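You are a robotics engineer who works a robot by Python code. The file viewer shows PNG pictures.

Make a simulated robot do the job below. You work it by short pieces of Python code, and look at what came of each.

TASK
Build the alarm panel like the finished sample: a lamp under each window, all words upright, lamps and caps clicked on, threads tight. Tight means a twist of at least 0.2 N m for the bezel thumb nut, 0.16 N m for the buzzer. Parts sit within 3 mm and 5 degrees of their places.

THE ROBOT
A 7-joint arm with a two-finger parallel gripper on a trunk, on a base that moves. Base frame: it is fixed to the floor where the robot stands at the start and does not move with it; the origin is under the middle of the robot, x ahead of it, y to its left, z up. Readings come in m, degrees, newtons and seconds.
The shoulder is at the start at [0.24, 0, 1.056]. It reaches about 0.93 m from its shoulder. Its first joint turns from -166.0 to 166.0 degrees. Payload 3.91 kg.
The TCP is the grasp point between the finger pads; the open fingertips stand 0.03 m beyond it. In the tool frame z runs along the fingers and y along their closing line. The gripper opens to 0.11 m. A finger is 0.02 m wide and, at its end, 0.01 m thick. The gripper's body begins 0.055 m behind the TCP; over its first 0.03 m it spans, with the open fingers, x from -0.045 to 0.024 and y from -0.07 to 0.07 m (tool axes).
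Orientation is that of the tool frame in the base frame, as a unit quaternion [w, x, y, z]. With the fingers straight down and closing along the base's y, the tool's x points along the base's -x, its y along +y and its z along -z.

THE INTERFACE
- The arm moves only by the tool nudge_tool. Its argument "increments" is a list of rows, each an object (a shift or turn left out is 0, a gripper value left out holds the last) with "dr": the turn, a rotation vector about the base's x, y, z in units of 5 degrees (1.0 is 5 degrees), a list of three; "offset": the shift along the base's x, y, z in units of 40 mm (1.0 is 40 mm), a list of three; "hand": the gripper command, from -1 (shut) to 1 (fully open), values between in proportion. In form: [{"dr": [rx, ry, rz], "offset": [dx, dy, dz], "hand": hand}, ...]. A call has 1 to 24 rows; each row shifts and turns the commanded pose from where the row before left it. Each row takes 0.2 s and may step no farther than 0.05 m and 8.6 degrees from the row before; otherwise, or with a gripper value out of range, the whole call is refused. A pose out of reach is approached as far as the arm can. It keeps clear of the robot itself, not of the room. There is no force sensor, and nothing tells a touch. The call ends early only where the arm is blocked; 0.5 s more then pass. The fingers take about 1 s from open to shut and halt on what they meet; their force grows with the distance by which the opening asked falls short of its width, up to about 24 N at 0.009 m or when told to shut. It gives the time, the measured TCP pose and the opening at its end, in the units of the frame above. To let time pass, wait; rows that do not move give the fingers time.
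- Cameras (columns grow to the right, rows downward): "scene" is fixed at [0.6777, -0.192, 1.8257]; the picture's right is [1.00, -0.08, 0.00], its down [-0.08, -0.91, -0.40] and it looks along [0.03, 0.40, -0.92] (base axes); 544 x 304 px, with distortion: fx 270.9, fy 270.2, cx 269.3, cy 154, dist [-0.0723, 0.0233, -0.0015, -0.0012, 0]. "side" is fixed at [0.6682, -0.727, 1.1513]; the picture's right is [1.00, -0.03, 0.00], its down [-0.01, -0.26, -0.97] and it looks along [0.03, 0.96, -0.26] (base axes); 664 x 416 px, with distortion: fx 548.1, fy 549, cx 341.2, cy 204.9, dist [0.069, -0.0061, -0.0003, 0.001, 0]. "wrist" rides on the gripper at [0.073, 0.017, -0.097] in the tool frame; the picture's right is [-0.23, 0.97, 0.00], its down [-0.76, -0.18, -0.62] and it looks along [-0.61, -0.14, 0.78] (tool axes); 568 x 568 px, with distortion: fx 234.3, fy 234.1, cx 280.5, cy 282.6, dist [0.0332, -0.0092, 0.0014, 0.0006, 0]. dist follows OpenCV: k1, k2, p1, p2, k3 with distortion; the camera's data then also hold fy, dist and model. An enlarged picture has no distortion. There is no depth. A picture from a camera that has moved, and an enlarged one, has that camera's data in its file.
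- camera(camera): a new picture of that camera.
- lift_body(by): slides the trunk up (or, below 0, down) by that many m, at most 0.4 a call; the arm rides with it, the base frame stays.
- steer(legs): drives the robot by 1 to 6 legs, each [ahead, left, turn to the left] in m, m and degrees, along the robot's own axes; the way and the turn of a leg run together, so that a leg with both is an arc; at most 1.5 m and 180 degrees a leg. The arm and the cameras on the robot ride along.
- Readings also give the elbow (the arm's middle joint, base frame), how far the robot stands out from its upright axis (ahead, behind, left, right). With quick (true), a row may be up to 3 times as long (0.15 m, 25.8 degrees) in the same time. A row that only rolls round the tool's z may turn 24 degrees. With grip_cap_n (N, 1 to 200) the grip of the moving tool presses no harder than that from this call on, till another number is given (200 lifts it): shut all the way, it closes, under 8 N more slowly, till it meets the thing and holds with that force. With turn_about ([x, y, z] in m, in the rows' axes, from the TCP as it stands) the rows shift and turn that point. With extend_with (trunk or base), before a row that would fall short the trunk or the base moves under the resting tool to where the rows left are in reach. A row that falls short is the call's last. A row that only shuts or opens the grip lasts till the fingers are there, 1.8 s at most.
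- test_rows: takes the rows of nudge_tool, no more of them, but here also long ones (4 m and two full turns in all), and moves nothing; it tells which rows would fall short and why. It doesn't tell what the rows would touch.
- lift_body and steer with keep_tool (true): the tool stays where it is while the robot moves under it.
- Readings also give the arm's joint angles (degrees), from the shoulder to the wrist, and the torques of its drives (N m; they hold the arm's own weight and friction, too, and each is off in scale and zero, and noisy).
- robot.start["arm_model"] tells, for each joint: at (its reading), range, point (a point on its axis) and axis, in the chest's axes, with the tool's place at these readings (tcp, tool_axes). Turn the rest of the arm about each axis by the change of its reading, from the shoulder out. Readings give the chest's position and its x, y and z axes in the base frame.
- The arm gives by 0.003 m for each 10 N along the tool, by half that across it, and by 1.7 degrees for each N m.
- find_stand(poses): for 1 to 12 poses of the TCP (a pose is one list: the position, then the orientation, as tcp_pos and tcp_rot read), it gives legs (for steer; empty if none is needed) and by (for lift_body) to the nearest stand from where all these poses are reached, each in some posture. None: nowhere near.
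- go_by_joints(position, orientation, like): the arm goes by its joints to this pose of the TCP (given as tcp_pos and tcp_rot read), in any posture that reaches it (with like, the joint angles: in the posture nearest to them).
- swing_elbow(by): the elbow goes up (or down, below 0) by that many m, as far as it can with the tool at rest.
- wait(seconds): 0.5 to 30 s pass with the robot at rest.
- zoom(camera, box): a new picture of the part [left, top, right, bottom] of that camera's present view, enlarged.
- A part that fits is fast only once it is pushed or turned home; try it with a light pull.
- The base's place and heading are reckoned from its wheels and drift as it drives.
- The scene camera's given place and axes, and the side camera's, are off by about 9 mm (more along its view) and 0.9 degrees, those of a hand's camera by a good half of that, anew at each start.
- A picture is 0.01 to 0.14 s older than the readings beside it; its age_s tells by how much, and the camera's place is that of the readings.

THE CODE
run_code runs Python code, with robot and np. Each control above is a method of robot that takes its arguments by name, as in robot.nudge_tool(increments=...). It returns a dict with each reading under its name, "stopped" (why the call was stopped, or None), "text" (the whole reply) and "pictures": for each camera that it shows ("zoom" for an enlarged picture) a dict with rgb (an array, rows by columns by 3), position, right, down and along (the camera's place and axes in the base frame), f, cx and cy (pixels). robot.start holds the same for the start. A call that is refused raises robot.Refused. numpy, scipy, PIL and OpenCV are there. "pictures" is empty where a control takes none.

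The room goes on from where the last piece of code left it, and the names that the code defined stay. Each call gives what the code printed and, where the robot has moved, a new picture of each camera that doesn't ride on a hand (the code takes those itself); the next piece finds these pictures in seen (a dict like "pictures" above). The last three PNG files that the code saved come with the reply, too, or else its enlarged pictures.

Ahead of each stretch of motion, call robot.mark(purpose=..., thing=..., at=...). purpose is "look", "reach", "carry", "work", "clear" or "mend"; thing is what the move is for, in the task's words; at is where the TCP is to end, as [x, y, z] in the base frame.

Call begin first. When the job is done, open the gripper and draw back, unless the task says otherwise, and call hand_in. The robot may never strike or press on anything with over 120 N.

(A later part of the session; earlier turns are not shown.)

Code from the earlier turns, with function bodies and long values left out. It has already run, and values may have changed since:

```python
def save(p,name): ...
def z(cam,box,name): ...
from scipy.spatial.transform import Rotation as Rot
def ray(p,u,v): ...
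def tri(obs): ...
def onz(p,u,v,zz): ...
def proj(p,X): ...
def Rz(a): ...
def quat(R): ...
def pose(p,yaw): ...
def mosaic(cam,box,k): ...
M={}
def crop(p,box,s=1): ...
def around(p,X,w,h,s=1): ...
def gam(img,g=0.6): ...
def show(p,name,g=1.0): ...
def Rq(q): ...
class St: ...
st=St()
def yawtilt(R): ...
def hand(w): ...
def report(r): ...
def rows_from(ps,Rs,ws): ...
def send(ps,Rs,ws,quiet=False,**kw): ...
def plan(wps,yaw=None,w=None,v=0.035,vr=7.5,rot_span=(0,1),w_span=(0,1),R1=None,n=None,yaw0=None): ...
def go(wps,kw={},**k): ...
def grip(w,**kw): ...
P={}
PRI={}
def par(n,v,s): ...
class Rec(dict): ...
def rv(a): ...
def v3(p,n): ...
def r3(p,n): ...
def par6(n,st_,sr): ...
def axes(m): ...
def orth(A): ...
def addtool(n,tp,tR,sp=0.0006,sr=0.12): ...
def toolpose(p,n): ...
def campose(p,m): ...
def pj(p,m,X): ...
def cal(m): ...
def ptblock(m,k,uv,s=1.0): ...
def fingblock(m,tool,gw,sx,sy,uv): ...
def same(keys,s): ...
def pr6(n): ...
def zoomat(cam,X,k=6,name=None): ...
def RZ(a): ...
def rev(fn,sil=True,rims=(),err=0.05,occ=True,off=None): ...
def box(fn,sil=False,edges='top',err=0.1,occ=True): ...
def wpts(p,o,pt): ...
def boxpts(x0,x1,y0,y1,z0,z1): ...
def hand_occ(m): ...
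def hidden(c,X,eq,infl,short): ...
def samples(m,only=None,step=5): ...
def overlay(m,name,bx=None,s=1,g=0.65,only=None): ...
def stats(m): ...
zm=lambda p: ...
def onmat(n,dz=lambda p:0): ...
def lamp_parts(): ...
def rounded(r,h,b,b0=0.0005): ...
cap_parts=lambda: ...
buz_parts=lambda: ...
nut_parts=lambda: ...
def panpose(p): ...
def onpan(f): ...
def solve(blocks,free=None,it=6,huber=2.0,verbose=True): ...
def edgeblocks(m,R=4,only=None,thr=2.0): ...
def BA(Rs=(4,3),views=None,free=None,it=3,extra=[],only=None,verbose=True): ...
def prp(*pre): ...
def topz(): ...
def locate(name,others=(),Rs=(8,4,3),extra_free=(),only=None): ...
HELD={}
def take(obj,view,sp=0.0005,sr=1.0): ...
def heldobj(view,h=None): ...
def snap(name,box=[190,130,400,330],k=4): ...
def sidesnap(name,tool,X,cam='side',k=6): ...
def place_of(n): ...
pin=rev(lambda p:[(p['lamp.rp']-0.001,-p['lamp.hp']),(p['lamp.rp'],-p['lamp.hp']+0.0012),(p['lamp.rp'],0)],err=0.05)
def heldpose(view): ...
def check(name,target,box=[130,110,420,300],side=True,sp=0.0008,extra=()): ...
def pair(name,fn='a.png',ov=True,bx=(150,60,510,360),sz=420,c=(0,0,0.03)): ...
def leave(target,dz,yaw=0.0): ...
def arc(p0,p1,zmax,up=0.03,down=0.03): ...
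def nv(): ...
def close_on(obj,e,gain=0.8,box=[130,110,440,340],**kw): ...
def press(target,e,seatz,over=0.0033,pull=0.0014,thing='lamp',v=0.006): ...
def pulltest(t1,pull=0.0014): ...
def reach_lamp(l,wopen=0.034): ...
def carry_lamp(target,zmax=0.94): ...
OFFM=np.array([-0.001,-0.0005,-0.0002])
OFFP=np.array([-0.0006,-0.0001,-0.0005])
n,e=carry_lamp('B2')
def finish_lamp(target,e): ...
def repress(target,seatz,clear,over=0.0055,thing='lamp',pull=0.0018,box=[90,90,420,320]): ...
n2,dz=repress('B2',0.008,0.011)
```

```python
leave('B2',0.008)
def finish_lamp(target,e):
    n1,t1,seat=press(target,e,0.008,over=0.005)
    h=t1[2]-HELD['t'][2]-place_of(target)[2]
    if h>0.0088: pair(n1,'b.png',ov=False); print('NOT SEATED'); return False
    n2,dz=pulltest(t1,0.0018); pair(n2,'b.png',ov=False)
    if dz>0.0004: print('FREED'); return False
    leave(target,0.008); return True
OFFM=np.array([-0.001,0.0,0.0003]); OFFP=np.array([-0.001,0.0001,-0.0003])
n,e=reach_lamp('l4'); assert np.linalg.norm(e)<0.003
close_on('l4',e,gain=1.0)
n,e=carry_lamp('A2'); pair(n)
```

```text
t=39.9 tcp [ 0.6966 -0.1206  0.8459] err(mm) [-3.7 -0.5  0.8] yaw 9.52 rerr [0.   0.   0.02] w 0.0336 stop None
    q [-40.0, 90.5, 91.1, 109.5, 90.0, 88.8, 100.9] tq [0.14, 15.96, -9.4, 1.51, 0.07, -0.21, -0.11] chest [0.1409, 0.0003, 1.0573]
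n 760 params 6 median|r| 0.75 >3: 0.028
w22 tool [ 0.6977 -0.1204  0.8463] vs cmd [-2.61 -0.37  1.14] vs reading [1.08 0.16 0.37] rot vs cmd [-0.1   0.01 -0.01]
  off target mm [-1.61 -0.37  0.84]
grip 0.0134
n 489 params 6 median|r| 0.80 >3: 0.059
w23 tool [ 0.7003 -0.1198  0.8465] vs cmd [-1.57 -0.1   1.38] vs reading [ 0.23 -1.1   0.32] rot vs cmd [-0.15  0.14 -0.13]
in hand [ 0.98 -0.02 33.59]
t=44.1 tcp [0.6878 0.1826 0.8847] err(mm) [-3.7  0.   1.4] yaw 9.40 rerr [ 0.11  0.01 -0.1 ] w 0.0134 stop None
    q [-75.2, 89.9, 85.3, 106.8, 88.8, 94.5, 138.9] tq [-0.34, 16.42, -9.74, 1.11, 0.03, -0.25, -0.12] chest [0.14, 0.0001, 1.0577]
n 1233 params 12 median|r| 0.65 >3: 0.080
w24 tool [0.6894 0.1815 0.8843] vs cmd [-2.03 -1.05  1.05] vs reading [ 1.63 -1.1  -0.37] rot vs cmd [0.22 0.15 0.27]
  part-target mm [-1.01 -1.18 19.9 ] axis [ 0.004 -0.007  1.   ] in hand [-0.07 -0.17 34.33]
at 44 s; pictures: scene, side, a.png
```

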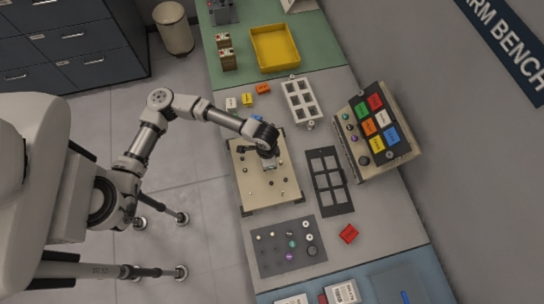

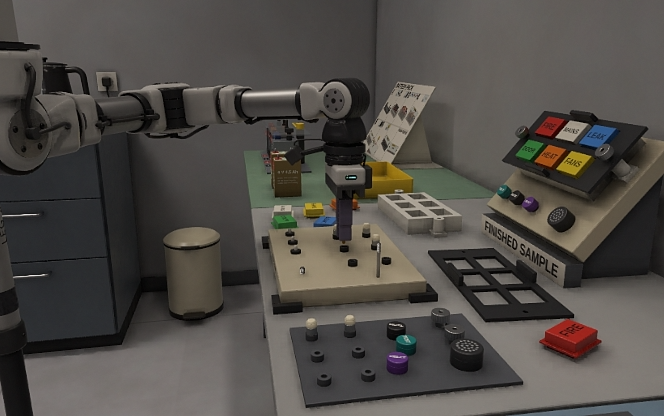

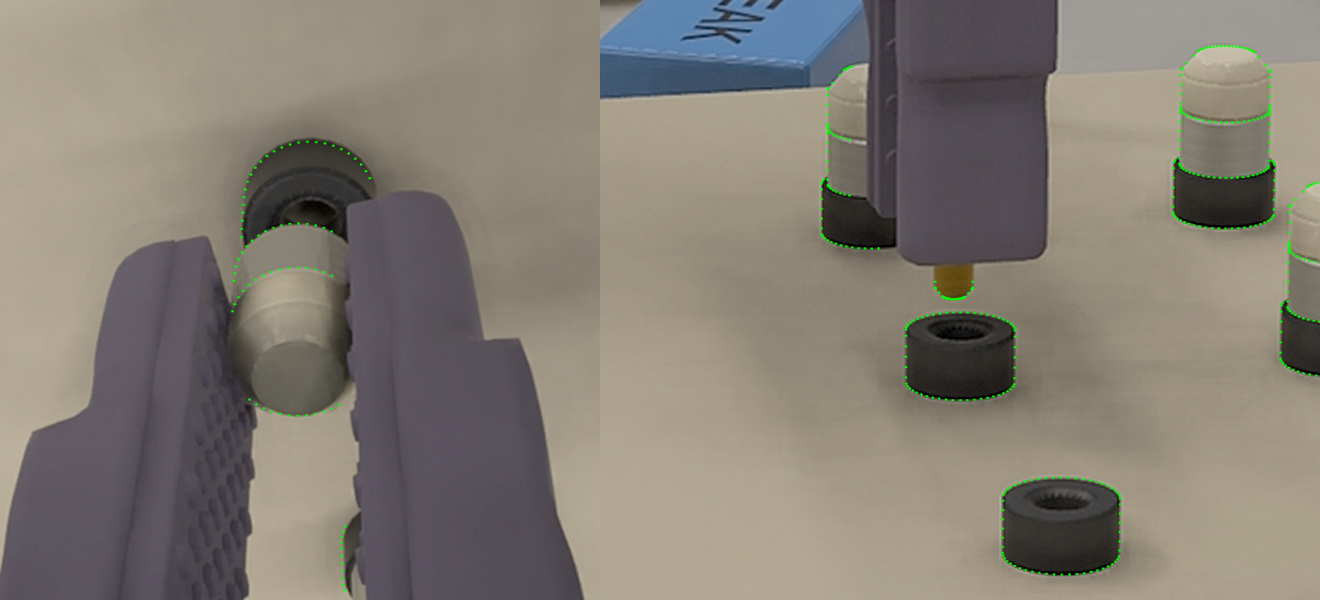

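```python
for c in 'xyz': PRI[n+'.'+c]=(0,0.0015)
for c in 'abc': PRI[n+'.'+c]=(0,np.radians(0.25))
locate(n,['sd'+n],Rs=(6,5,4,3),extra_free=(HELD['key']+'.',))
stats(M[n]); t,R=heldpose(n); e=t-place_of('A2'); print(e*1000); pr6(n+'.')
overlay(M[n],'a.png')
```

```text
n 1364 params 12 median|r| 0.48 >3: 0.024
w24 tool [0.6902 0.1813 0.8834] vs cmd [-1.27 -1.22  0.15] vs reading [ 2.39 -1.27 -1.27] rot vs cmd [0.16 0.05 0.11]
{'A1': (42, 0.17), 'A2': (28, 0.16), 'A3': (59, 0.11), 'B1': (40, 0.09), 'B2': (10, 0.1), 'B3': (18, 0.07), 's2': (58, 0.25), 'sw3': (14, 0.64), 'l5': (101, 0.33), 'l6': (88, 0.32), 'l4': (43, 0.79)}
[-0.8834 -1.1795 19.8939]
w24. [ 2.39 -1.27 -1.27] [0.05 0.04 0.21] sig [0.04 0.04 0.03] [0.03 0.04 0.01]
at 44 s; pictures: a.png
```

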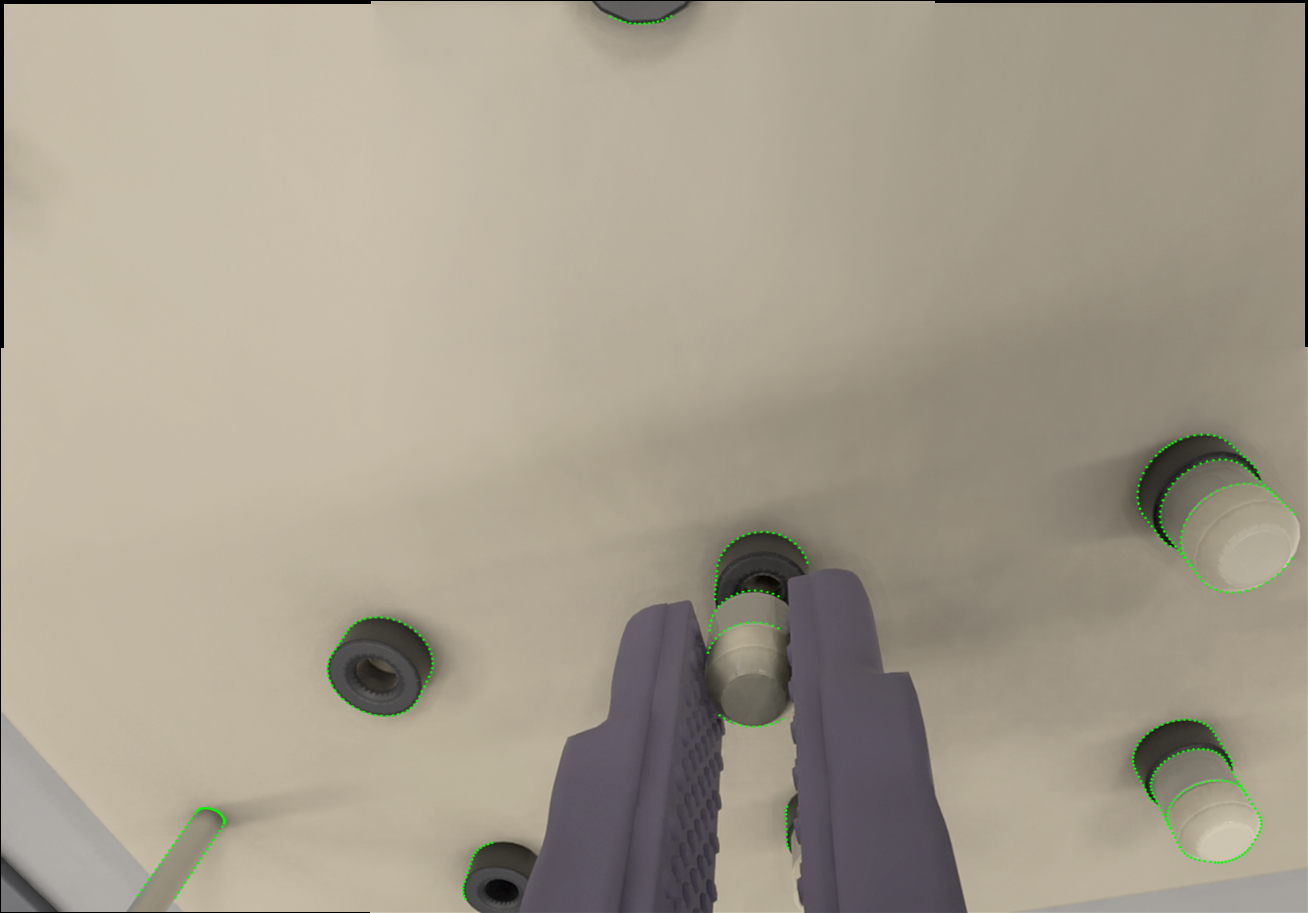

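```python
OFFA=np.array([-0.0012,0.0,0.0001])
def locate(name,others=(),Rs=(14,10,6,4,3,3),extra_free=(),only=None,init=True):
    m=M[name]
    if init:
        g=(m['cp']+OFFA-m['tp']); w=np.where(abs(g)<0.0045,0.55,0.0); w[2]=0.5 if abs(g[2])<0.002 else 0
        for c,x in zip('xyz',g*w): P[name+'.'+c]=float(x); PRI[name+'.'+c]=(float(x),0.0012)
    fr=lambda k:k.startswith((name+'.',)+tuple(extra_free))
    hn=HELD.get('name')
    if extra_free:
        BA(Rs[:3],views=[name],free=lambda k:k.startswith(name+'.'),only=lambda k:k!=hn and (only is None or only(k)),verbose=False)
        BA((7,)+Rs[2:],views=[name]+list(others),free=fr,only=only)
    else: BA(Rs,views=[name]+list(others),free=fr,only=only)
    t,R=toolpose(P,name)
    print(name,'tool',t,'vs cmd',np.round((t-m['cp'])*1000,2),'vs reading',np.round((t-m['tp'])*1000,2),'rot vs cmd',np.round((Rot.from_matrix(R)*m['cR'].inv()).as_rotvec(degrees=True),2))
    return t,R
HELD['t']=HELD['t']+v3(P,HELD['key']+'.')
for c in 'xyz': P[HELD['key']+'.'+c]=0.0; PRI[HELD['key']+'.'+c]=(0,0.0004)
print(HELD['t'])
ok=finish_lamp('A2',e)
```

```text
[0.0006 0.0001 0.0334]
t=45.2 tcp [0.6901 0.1825 0.871 ] err(mm) [-2.2 -1.2  4.6] yaw 9.40 rerr [ 0.   0.  -0.1] w 0.0134 stop None
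    q [-75.3, 89.0, 86.6, 106.5, 90.0, 93.4, 139.3] tq [-0.97, 14.09, -6.05, 0.61, 0.3, -0.18, -0.03] chest [0.139, 0.0002, 1.0579]
n 269 params 6 median|r| 0.36 >3: 0.011
w25 tool [0.6912 0.1827 0.8707] vs cmd [-1.13 -0.99  4.28] vs reading [ 1.11  0.24 -0.33] rot vs cmd [ 0.04 -0.02  0.1 ]
  base above panel when pressed mm 7.13
t=46.0 tcp [0.6902 0.1826 0.871 ] err(mm) [-2.1 -1.1 -1.8] yaw 9.40 rerr [-0.12  0.1  -0.1 ] w 0.0134 stop None
    q [-75.3, 89.1, 86.5, 106.5, 89.8, 93.5, 139.3] tq [-1.4, 18.77, -11.11, 0.24, 0.4, 0.18, -0.04] chest [0.1394, 0.0008, 1.0573]
n 267 params 6 median|r| 0.34 >3: 0.007
w26 tool [0.6913 0.1828 0.8707] vs cmd [-1.05 -0.92 -2.1 ] vs reading [ 1.08  0.21 -0.33] rot vs cmd [-0.07  0.12  0.09]
  rose under the pull mm 0.0
at 46 s; pictures: scene, side, b.png
```

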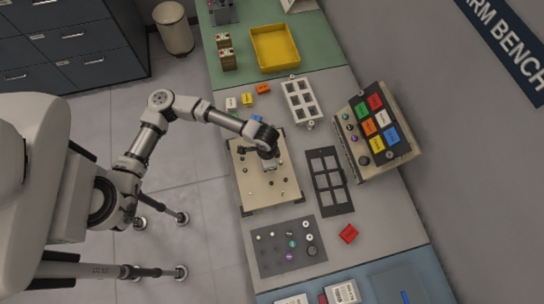

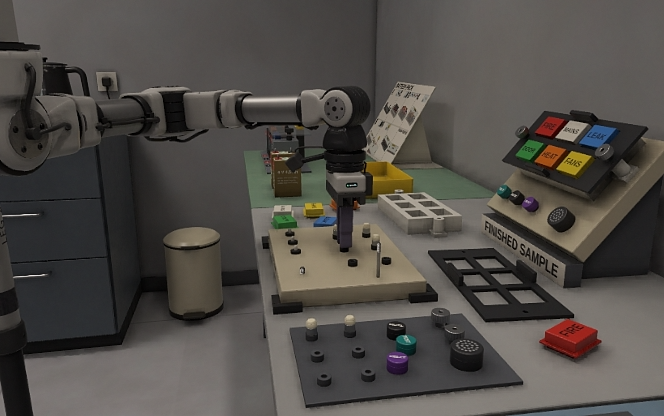

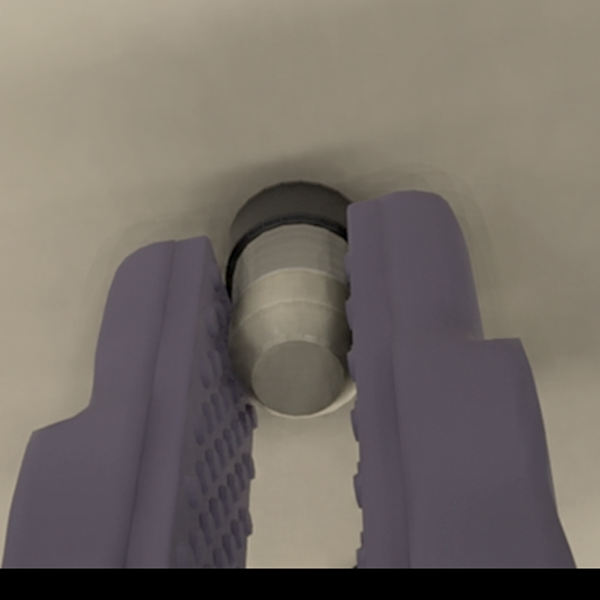

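```python
def reach_lamp(l,wopen=0.034,up=0.024,zmax=0.937):
    tgt=place_of(l)+[0,0,0.0325]
    if st.w<0.02:
        robot.mark(purpose='clear',thing='lamp',at=list(st.p+[0,0,0.03])); grip(wopen,quiet=True)
    robot.mark(purpose='reach',thing='lamp',at=list(tgt))
    go(arc(st.p,tgt-OFFM,zmax,up=up,down=0.028),v=0.042)
    n=nv(); snap(n,[130,110,440,340]); t,R=locate(n); print('  off target mm',np.round((t-tgt)*1000,2)); return n,t-tgt
OFFM=np.array([-0.0013,0.0,0.0004]); OFFP=np.array([-0.0011,-0.0001,-0.0002])
n,e=reach_lamp('l1'); assert np.linalg.norm(e)<0.003
close_on('l1',e,gain=0.9)
n,e=carry_lamp('B3',zmax=0.952); pair(n)
```

```text
t=49.6 tcp [ 0.6421 -0.079   0.8456] err(mm) [-0.8  0.1  0.6] yaw 9.40 rerr [-0.01  0.11 -0.1 ] w 0.0341 stop None
    q [-49.9, 90.1, 91.4, 122.1, 90.6, 88.7, 98.2] tq [0.14, 14.52, -9.43, 1.26, -0.03, -0.14, -0.04] chest [0.139, 0.0001, 1.0579]
n 397 params 6 median|r| 0.24 >3: 0.008
w27 tool [ 0.6422 -0.08    0.8447] vs cmd [-0.68 -0.83 -0.36] vs reading [ 0.13 -0.96 -0.92] rot vs cmd [0.   0.16 0.06]
  off target mm [ 0.62 -0.83 -0.76]
grip 0.0132
n 214 params 6 median|r| 0.25 >3: 0.023
w28 tool [ 0.6414 -0.0788  0.845 ] vs cmd [-0.98 -0.43  0.  ] vs reading [ 0.38 -0.22 -1.16] rot vs cmd [-0.04  0.07  0.04]
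in hand [-0.22 -0.33 32.1 ]
t=53.4 tcp [0.7565 0.1253 0.8819] err(mm) [-2.   2.1  0.2] yaw 9.40 rerr [-0.01  0.11 -0.1 ] w 0.0132 stop None
    q [-61.7, 90.6, 86.3, 96.4, 89.0, 93.6, 135.7] tq [0.61, 17.46, -9.64, 1.54, 0.06, -0.18, -0.14] chest [0.1389, 0.0003, 1.0581]
n 1334 params 12 median|r| 0.68 >3: 0.047
w29 tool [0.7567 0.1244 0.8827] vs cmd [-1.77  1.19  1.05] vs reading [ 0.22 -0.9   0.85] rot vs cmd [-0.02  0.02  0.07]
  part-target mm [-0.33  1.43 20.01] axis [ 0.014 -0.008  1.   ] in hand [-0.37  0.09 32.64]
at 53 s; pictures: scene, side, a.png
```

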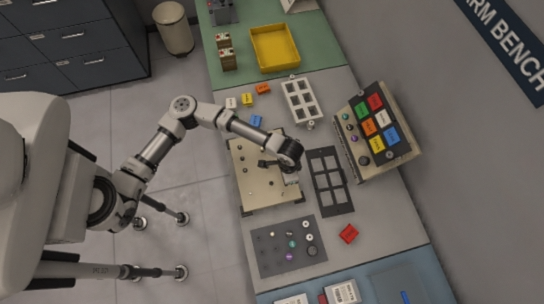

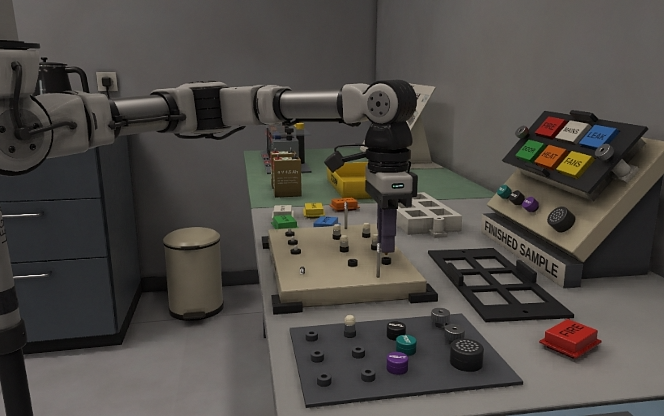

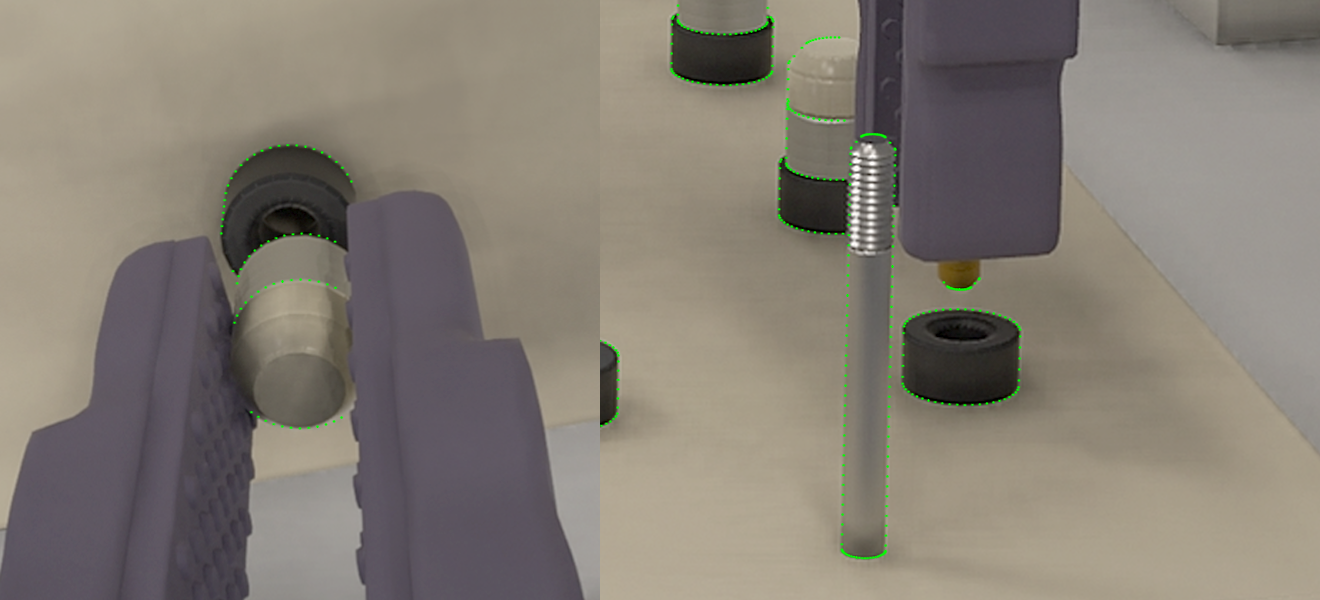

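```python
ok=finish_lamp('B3',e)
if ok:
    n,e=reach_lamp('l2',up=0.052,zmax=0.942); assert np.linalg.norm(e)<0.003
    close_on('l2',e,gain=0.9)
    n,e=carry_lamp('A3',zmax=0.93); pair(n)
```

```text
t=54.5 tcp [0.7572 0.1233 0.8707] err(mm) [-1.6  1.5  6. ] yaw 9.52 rerr [0.1  0.12 0.02] w 0.0132 stop None
    q [-61.5, 89.7, 87.5, 96.3, 90.0, 92.7, 135.5] tq [2.44, 14.14, -5.95, 1.76, -0.03, -1.18, -0.18] chest [0.1392, -0.0007, 1.0589]
n 416 params 6 median|r| 0.60 >3: 0.014
w30 tool [0.7572 0.1229 0.87  ] vs cmd [-1.58  1.13  5.32] vs reading [ 0.03 -0.4  -0.7 ] rot vs cmd [0.16 0.15 0.16]
  base above panel when pressed mm 7.8
t=55.3 tcp [0.7573 0.1233 0.8707] err(mm) [-1.5  1.5 -1.3] yaw 9.52 rerr [0.1  0.24 0.02] w 0.0132 stop None
    q [-61.5, 89.9, 87.4, 96.4, 89.8, 92.8, 135.5] tq [1.93, 19.8, -12.23, 1.76, -0.25, -0.87, -0.12] chest [0.1395, 0.0004, 1.0578]
n 418 params 6 median|r| 0.58 >3: 0.014
w31 tool [0.7573 0.1229 0.87  ] vs cmd [-1.5   1.12 -2.  ] vs reading [ 0.02 -0.41 -0.69] rot vs cmd [0.18 0.3  0.14]
  rose under the pull mm 0.0
t=58.6 tcp [ 0.6921 -0.0703  0.844 ] err(mm) [-0.1  0.4 -1. ] yaw 9.52 rerr [0.1  0.24 0.02] w 0.0338 stop None
    q [-47.4, 89.8, 91.0, 112.6, 90.4, 89.3, 105.2] tq [0.57, 15.4, -9.7, 0.95, 0.06, -0.12, -0.02] chest [0.14, 0.0005, 1.0562]
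n 526 params 6 median|r| 0.50 >3: 0.002
w32 tool [ 0.692  -0.0704  0.8432] vs cmd [-0.22  0.34 -1.88] vs reading [-0.1  -0.11 -0.84] rot vs cmd [0.09 0.18 0.04]
  off target mm [ 1.08  0.34 -2.28]
grip 0.013
n 388 params 6 median|r| 0.57 >3: 0.015
w33 tool [ 0.6911 -0.0704  0.844 ] vs cmd [-0.16  0.61 -1.01] vs reading [ 0.89 -0.14  0.03] rot vs cmd [0.08 0.13 0.04]
in hand [ 0.16 -0.33 31.09]
t=62.0 tcp [0.701  0.1116 0.8814] err(mm) [-2.3 -2.2  0.7] yaw 9.52 rerr [-0.01  0.11  0.02] w 0.013 stop None
    q [-68.1, 90.6, 86.0, 108.9, 88.1, 93.6, 129.6] tq [0.74, 16.42, -9.98, 0.86, -0.02, -0.03, -0.11] chest [0.1408, 0.0007, 1.0565]
n 1182 params 12 median|r| 0.71 >3: 0.047
w34 tool [0.7013 0.1125 0.8819] vs cmd [-1.98 -1.34  1.17] vs reading [0.32 0.87 0.46] rot vs cmd [-0.08  0.01  0.09]
  part-target mm [-0.75 -1.27 20.05] axis [-0.    -0.016  1.   ] in hand [-0.14 -0.01 31.71]
at 62 s; pictures: scene, side, b.png, a.png
```

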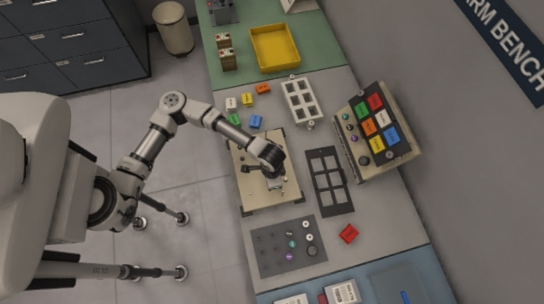

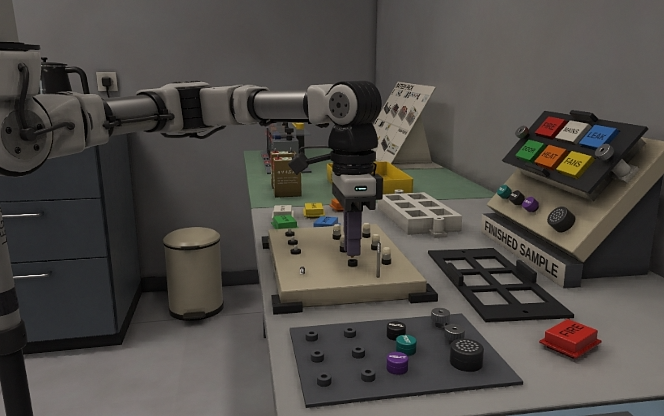

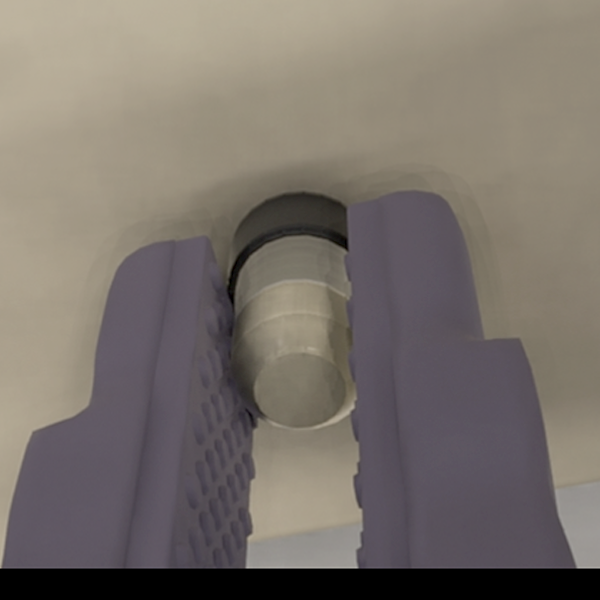

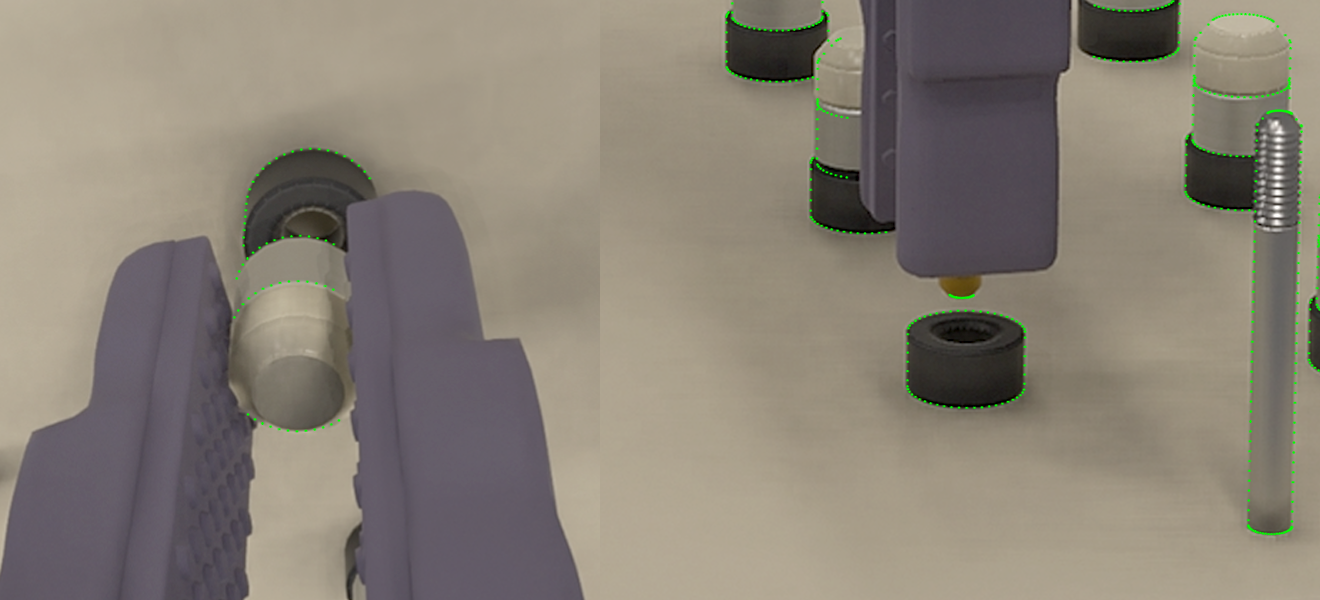

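```python
nh,eh=n,e
show(crop(M['sd'+n],[200,30,480,250],4),'a.png',0.6)
m=M[n]; show(around(m,place_of('l4')+[0,0,0.005],300,300,3),'b.png',0.6)
m=M['w29']; show(around(m,place_of('l4')+[0,0,0.005],300,300,3),'c.png',0.6)
```

```text
at 62 s; pictures: a.png, b.png, c.png
```

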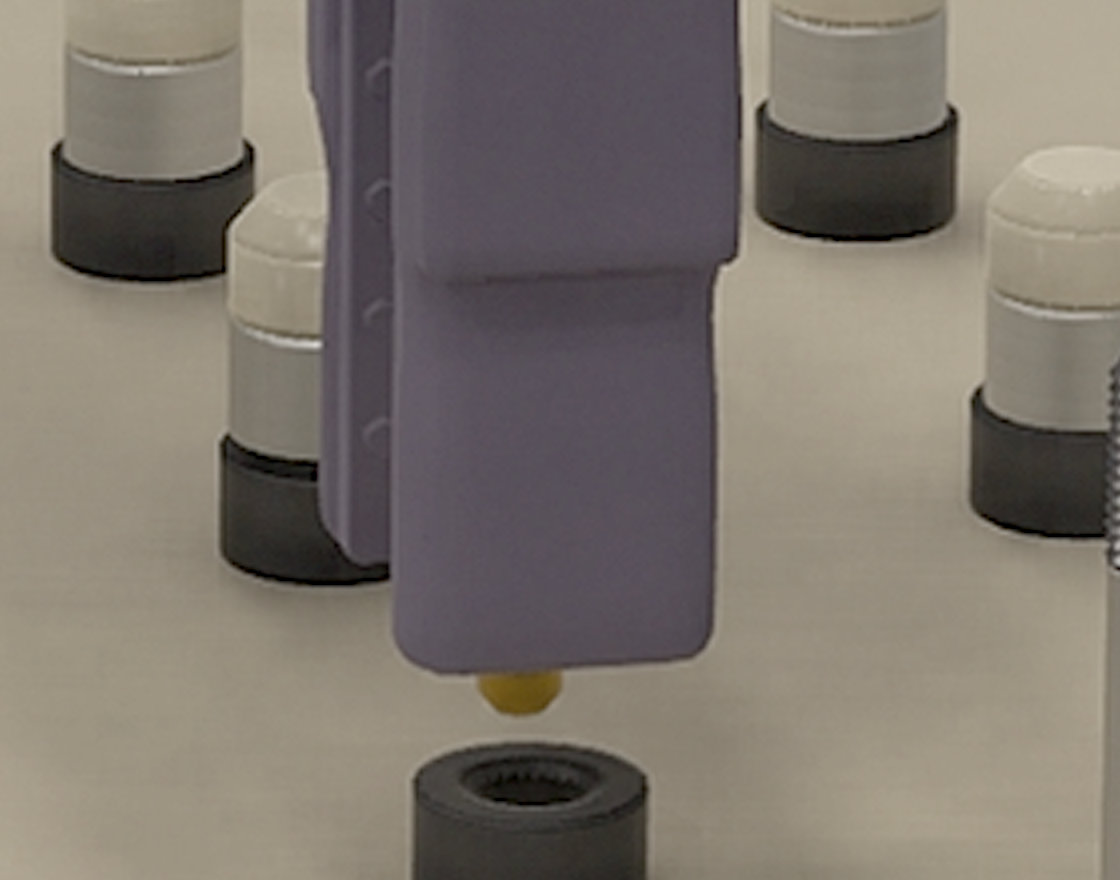

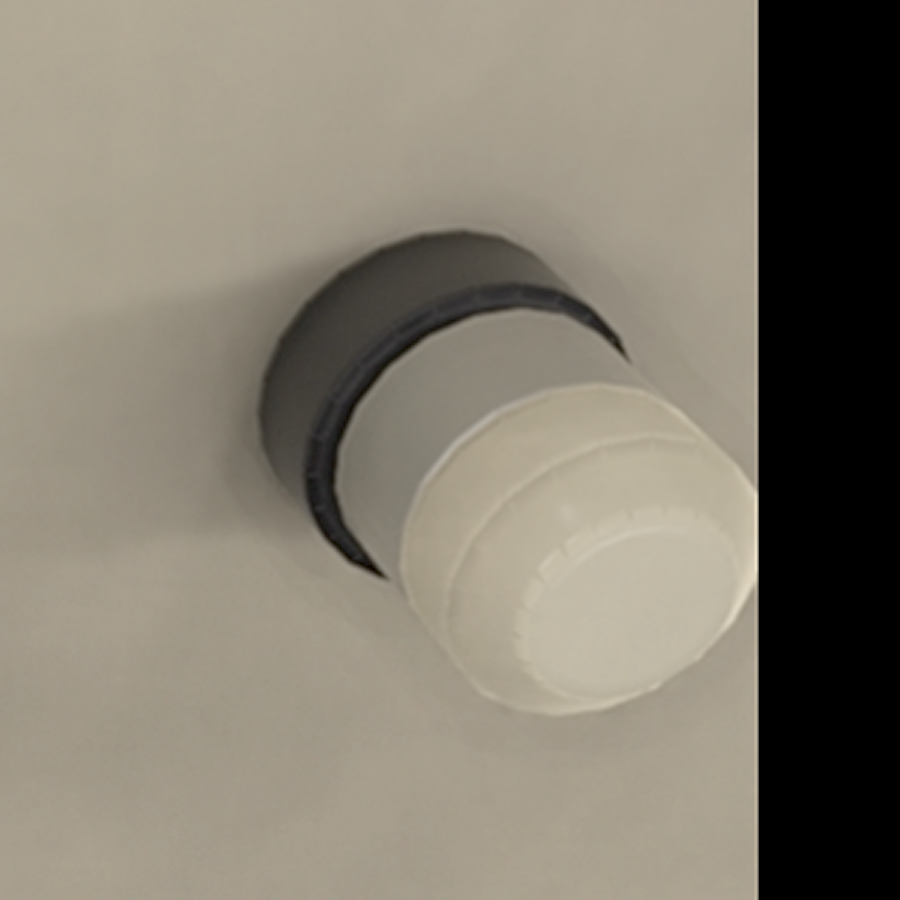

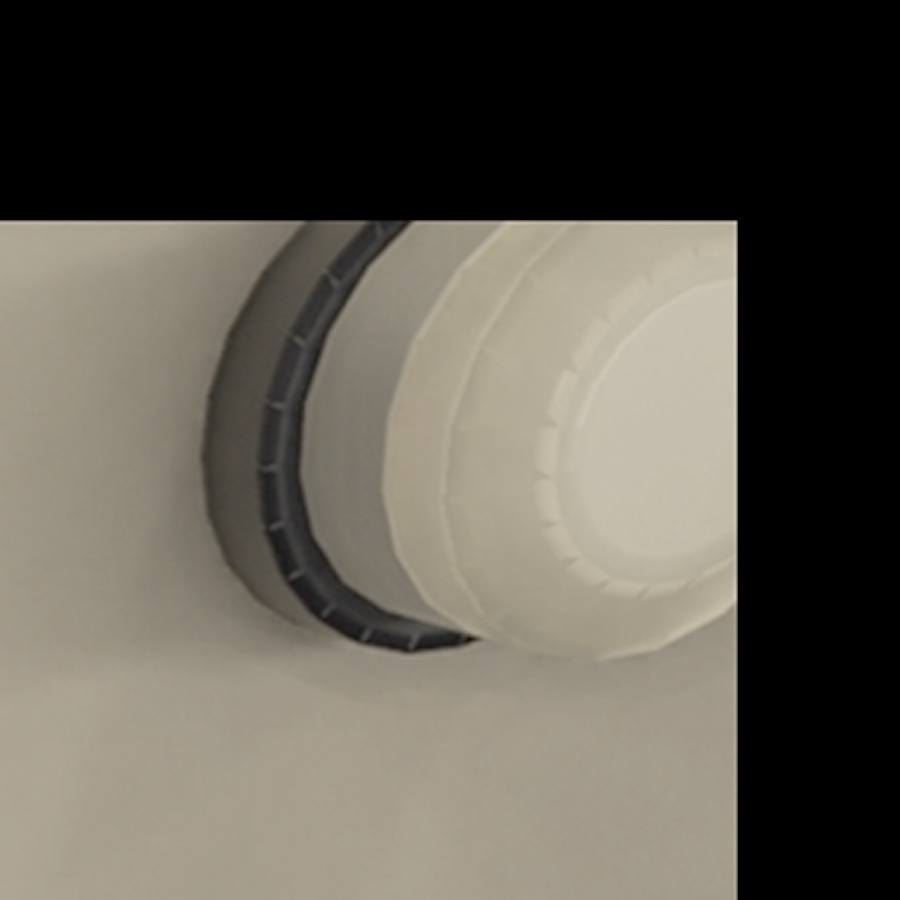

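```python
def lampheights(views,names):
    for l in names: P[l+'.sz']=0.0085; PRI[l+'.sz']=(0.0085,0.002)
    BA((5,4,3),views=views,free=lambda k:k.endswith('.sz'),only=lambda k:k in names,verbose=False)
    print({l:round(P[l+'.sz']*1000,2) for l in names})
q=sidesnap('sdx',nh,place_of('B2')+[-0.02,0,0.015])
lampheights(['sdx','sd'+nh,nh],['l5','l6','l3','l4','l1'])
show(crop(q,[120,60,600,415],2.4),'a.png',0.6)
```

```text
{'l5': 8.09, 'l6': 8.08, 'l3': 8.04, 'l4': 9.17, 'l1': 8.05}
at 62 s; pictures: a.png
```

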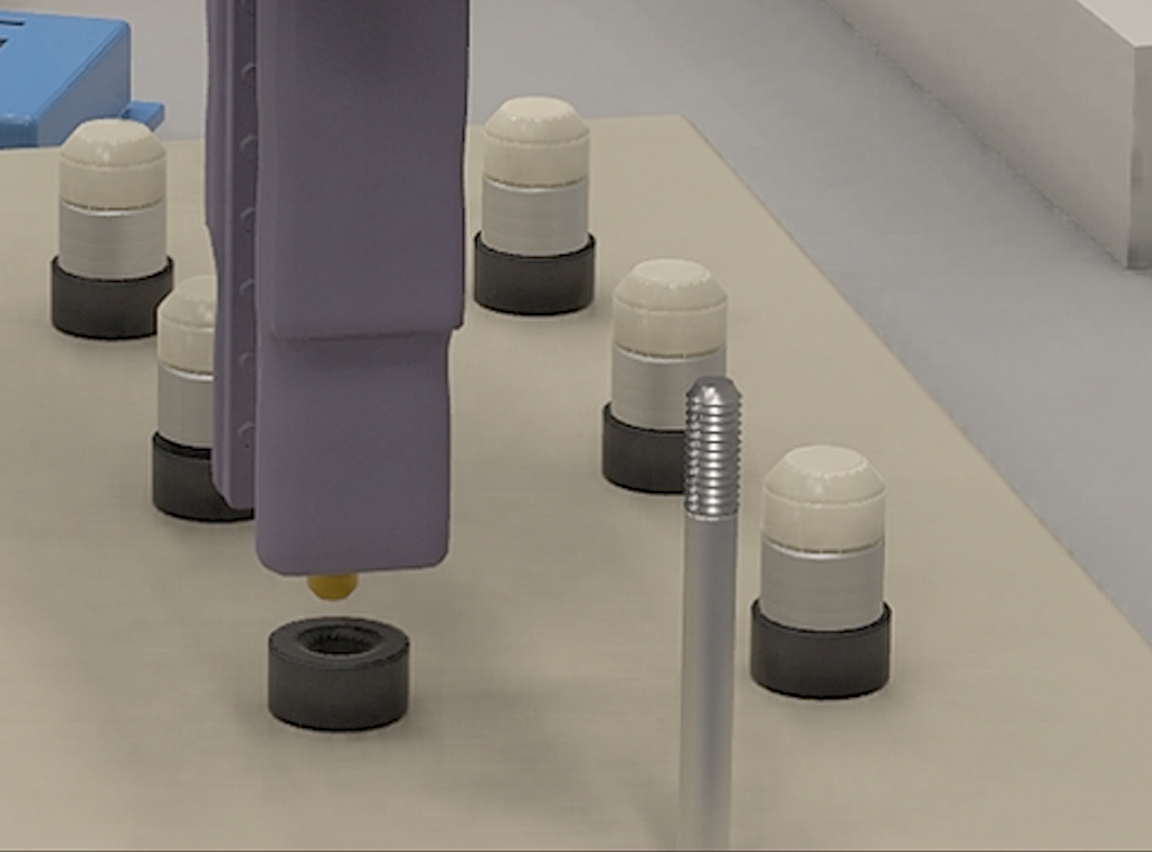

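```python
def release(w,t1,thing):
    robot.mark(purpose='clear',thing=thing,at=list(st.p+[0,0,0.03]))
    p=np.array([st.p[0],st.p[1],t1[2]-0.0005])
    send([p,p,p],[st.R]*3,[None,w,w],quiet=True); 
n1,t1,seat=press('A3',eh,0.008,over=0.0045)
n2,dz=pulltest(t1,0.0013); pair(n2,'b.png',ov=False)
```

```text
t=63.1 tcp [0.7018 0.1134 0.8687] err(mm) [-2.3 -1.7  4.6] yaw 9.52 rerr [-0.02  0.23  0.02] w 0.013 stop None
    q [-68.0, 89.4, 86.9, 108.5, 89.4, 93.2, 130.0] tq [-1.05, 13.21, -5.75, -0.29, 0.99, -0.57, 0.0] chest [0.1384, -0.0006, 1.0556]
n 216 params 6 median|r| 0.70 >3: 0.028
w35 tool [0.7026 0.1136 0.869 ] vs cmd [-1.47 -1.5   4.91] vs reading [0.79 0.18 0.34] rot vs cmd [0.02 0.39 0.18]
  base above panel when pressed mm 7.85
t=63.9 tcp [0.7019 0.1135 0.8687] err(mm) [-2.2 -1.6 -1.8] yaw 9.52 rerr [-0.03  0.34  0.02] w 0.013 stop None
    q [-68.1, 89.5, 86.7, 108.5, 89.1, 93.3, 130.0] tq [-0.84, 18.32, -11.94, 0.09, 0.87, -0.18, -0.08] chest [0.1404, -0.0001, 1.055]
n 217 params 6 median|r| 0.70 >3: 0.032
w36 tool [0.7027 0.1136 0.8691] vs cmd [-1.34 -1.46 -1.47] vs reading [0.81 0.11 0.37] rot vs cmd [-0.05  0.51  0.17]
  rose under the pull mm 0.03
at 64 s; pictures: scene, side, b.png
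```

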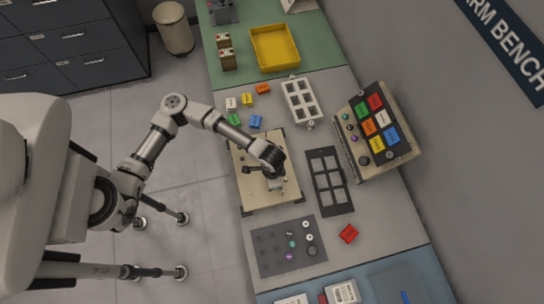

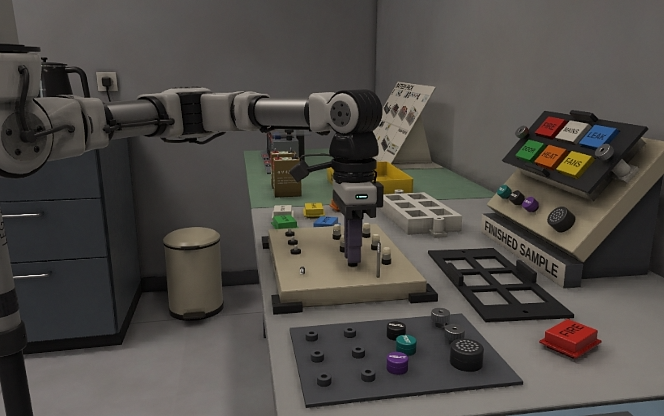

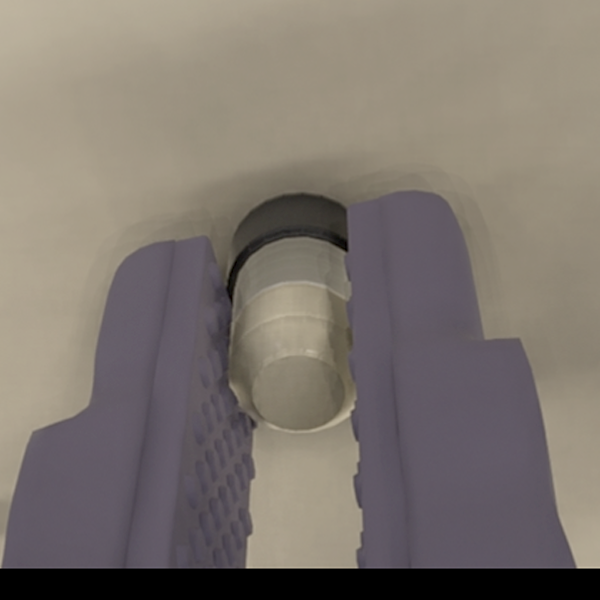

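```python
def release(w,zneutral,thing):
    robot.mark(purpose='clear',thing=thing,at=list(st.p+[0,0,0.03]))
    p=np.array([st.p[0],st.p[1],zneutral])
    send([p,p,p],[st.R]*3,[None,w,w],quiet=True)
release(0.034,t1[2]-0.0015,'lamp'); leave('A3',0.008)
tgt=place_of('l4')+[0,0,0.0325]
robot.mark(purpose='mend',thing='lamp',at=list(tgt))
OFFP=np.array([-0.0015,-0.001,0.0005])
go(arc(st.p,tgt-OFFP,0.902,up=0.024,down=0.024),v=0.03)
n=nv(); snap(n,[90,90,440,320]); t,R=locate(n); e=t-tgt; print(e*1000)
q=sidesnap('sdx',n,place_of('A3')+[0.01,0,0.025]); lampheights(['sdx',n],['l2','l4','l1'])
pair(n); show(crop(q,[120,60,600,415],2),'b.png',0.6)
```

```text
t=66.6 tcp [0.6914 0.1832 0.871 ] err(mm) [-0.6 -0.5 -0.3] yaw 9.52 rerr [-0.14  0.33  0.02] w 0.0341 stop None
    q [-75.2, 89.7, 86.6, 106.1, 89.1, 93.5, 139.5] tq [0.45, 16.28, -9.96, 0.7, 0.06, -0.08, -0.11] chest [0.1404, 0.0, 1.0553]
n 678 params 6 median|r| 0.48 >3: 0.024
w37 tool [0.6916 0.1836 0.8712] vs cmd [-0.31 -0.09 -0.05] vs reading [0.24 0.36 0.22] rot vs cmd [-0.17  0.44  0.07]
[ 1.1887  0.9087 -0.5505]
{'l2': 7.98, 'l4': 8.74, 'l1': 8.0}
at 67 s; pictures: scene, side, a.png, b.png
```

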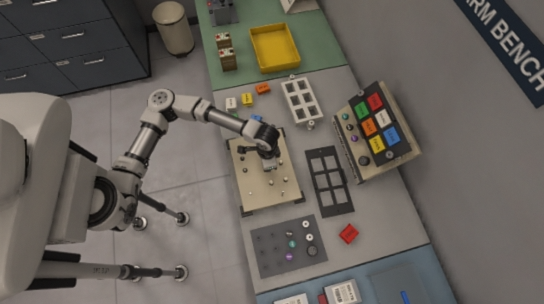

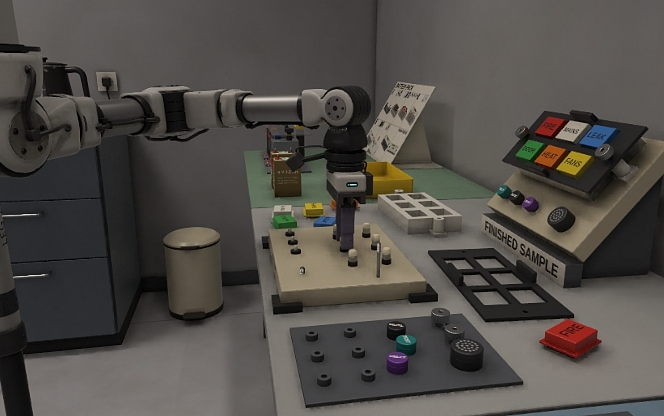

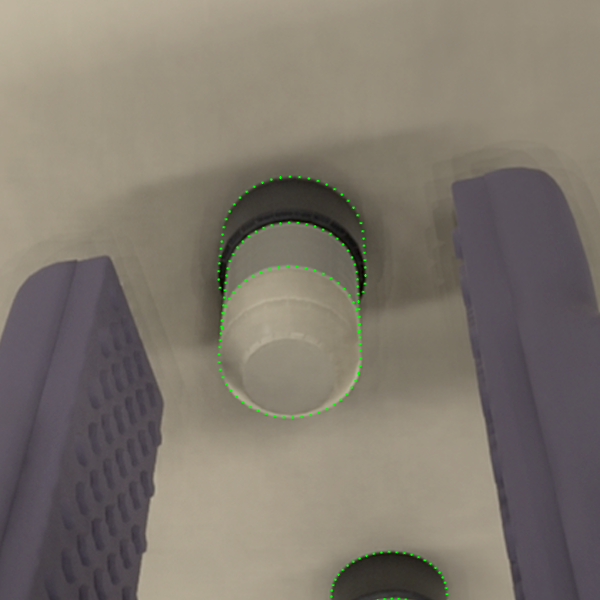

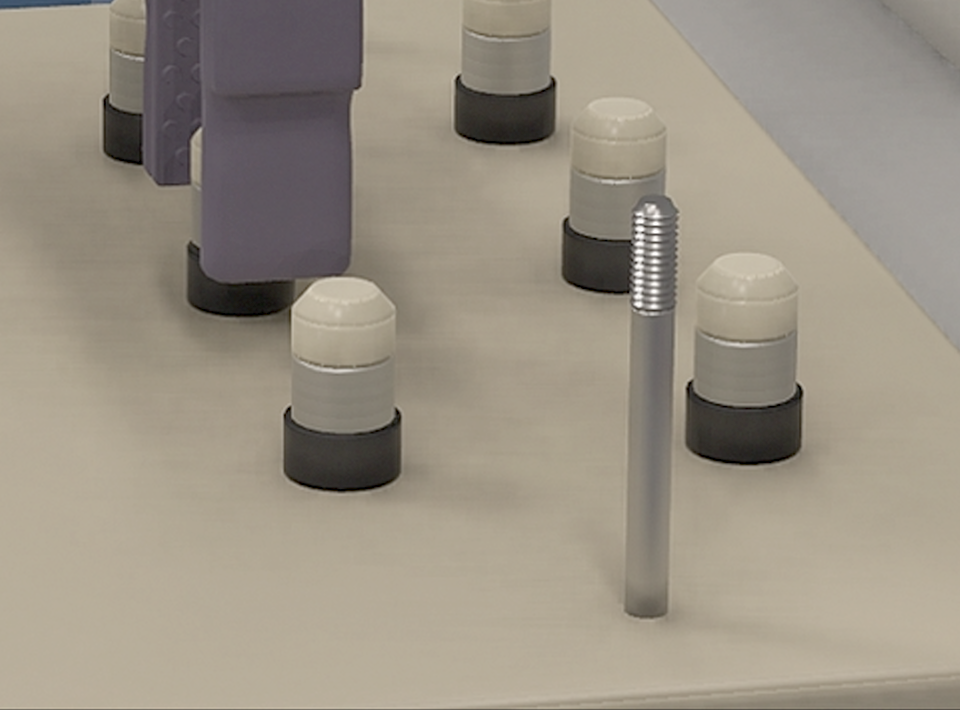

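```python
P['l4.sz']=0.0091
close_on('l4',e,gain=0.9,box=[90,90,440,320])
s=place_of('A2'); zseat=s[2]+0.008+HELD['t'][2]
robot.mark(purpose='mend',thing='lamp',at=[s[0],s[1],zseat])
go([[st.p[0],st.p[1],zseat+0.011]],v=0.008)
n=nv(); e=check(n,'A2',box=[90,90,420,320],sp=0.0004)
def offs(n): return toolpose(P,n)[0]-M[n]['cp']
OFFP=offs(n)
n1,t1,seat=press('A2',e,0.008,over=0.005)
n2,dz=pulltest(t1,0.0017); pair(n2,'b.png',ov=False)
```

```text
grip 0.0131
n 529 params 6 median|r| 0.46 >3: 0.009
w38 tool [0.6901 0.1821 0.8712] vs cmd [-0.8  -0.73 -0.03] vs reading [-0.81 -0.79 -0.26] rot vs cmd [-0.12  0.37  0.1 ]
in hand [-0.67  0.51 32.04]
t=68.4 tcp [0.6893 0.1827 0.8798] err(mm) [-1.6 -0.1 -1.3] yaw 9.52 rerr [-0.14  0.33  0.02] w 0.0131 stop None
    q [-75.3, 90.3, 85.7, 106.5, 88.1, 94.1, 139.2] tq [0.27, 17.0, -10.24, 0.88, -0.07, 0.0, 0.0] chest [0.1404, 0.0, 1.0553]
n 1597 params 12 median|r| 0.47 >3: 0.025
w39 tool [0.6899 0.182  0.8807] vs cmd [-1.03 -0.83 -0.43] vs reading [ 0.56 -0.7   0.9 ] rot vs cmd [-0.13  0.39  0.1 ]
  part-target mm [-0.28 -0.55 18.05] axis [ 0.011 -0.007  1.   ] in hand [-0.56  0.08 32.55]
t=69.5 tcp [0.6903 0.1827 0.8694] err(mm) [-0.9 -0.7  3.3] yaw 9.52 rerr [-0.13  0.22  0.02] w 0.0131 stop None
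    q [-75.3, 89.6, 86.8, 106.4, 89.2, 93.2, 139.4] tq [-1.04, 14.11, -6.19, 0.06, 0.51, -0.17, -0.01] chest [0.1399, -0.0002, 1.0555]
n 350 params 6 median|r| 0.39 >3: 0.014
w40 tool [0.6903 0.1826 0.8699] vs cmd [-0.89 -0.78  3.86] vs reading [-0.03 -0.1   0.55] rot vs cmd [-0.15  0.31  0.07]
  base above panel when pressed mm 7.82
t=70.2 tcp [0.6904 0.1827 0.8694] err(mm) [-0.8 -0.7 -2.7] yaw 9.52 rerr [-0.14  0.33  0.02] w 0.0131 stop None
    q [-75.3, 89.7, 86.7, 106.5, 89.0, 93.4, 139.3] tq [0.15, 18.67, -11.9, 0.73, 0.02, -0.02, -0.07] chest [0.1407, 0.0001, 1.055]
n 349 params 6 median|r| 0.43 >3: 0.017
w41 tool [0.6904 0.1826 0.87  ] vs cmd [-0.8  -0.78 -2.13] vs reading [-0.04 -0.1   0.55] rot vs cmd [-0.14  0.47  0.1 ]
  rose under the pull mm 0.0
at 70 s; pictures: scene, side, b.png
```

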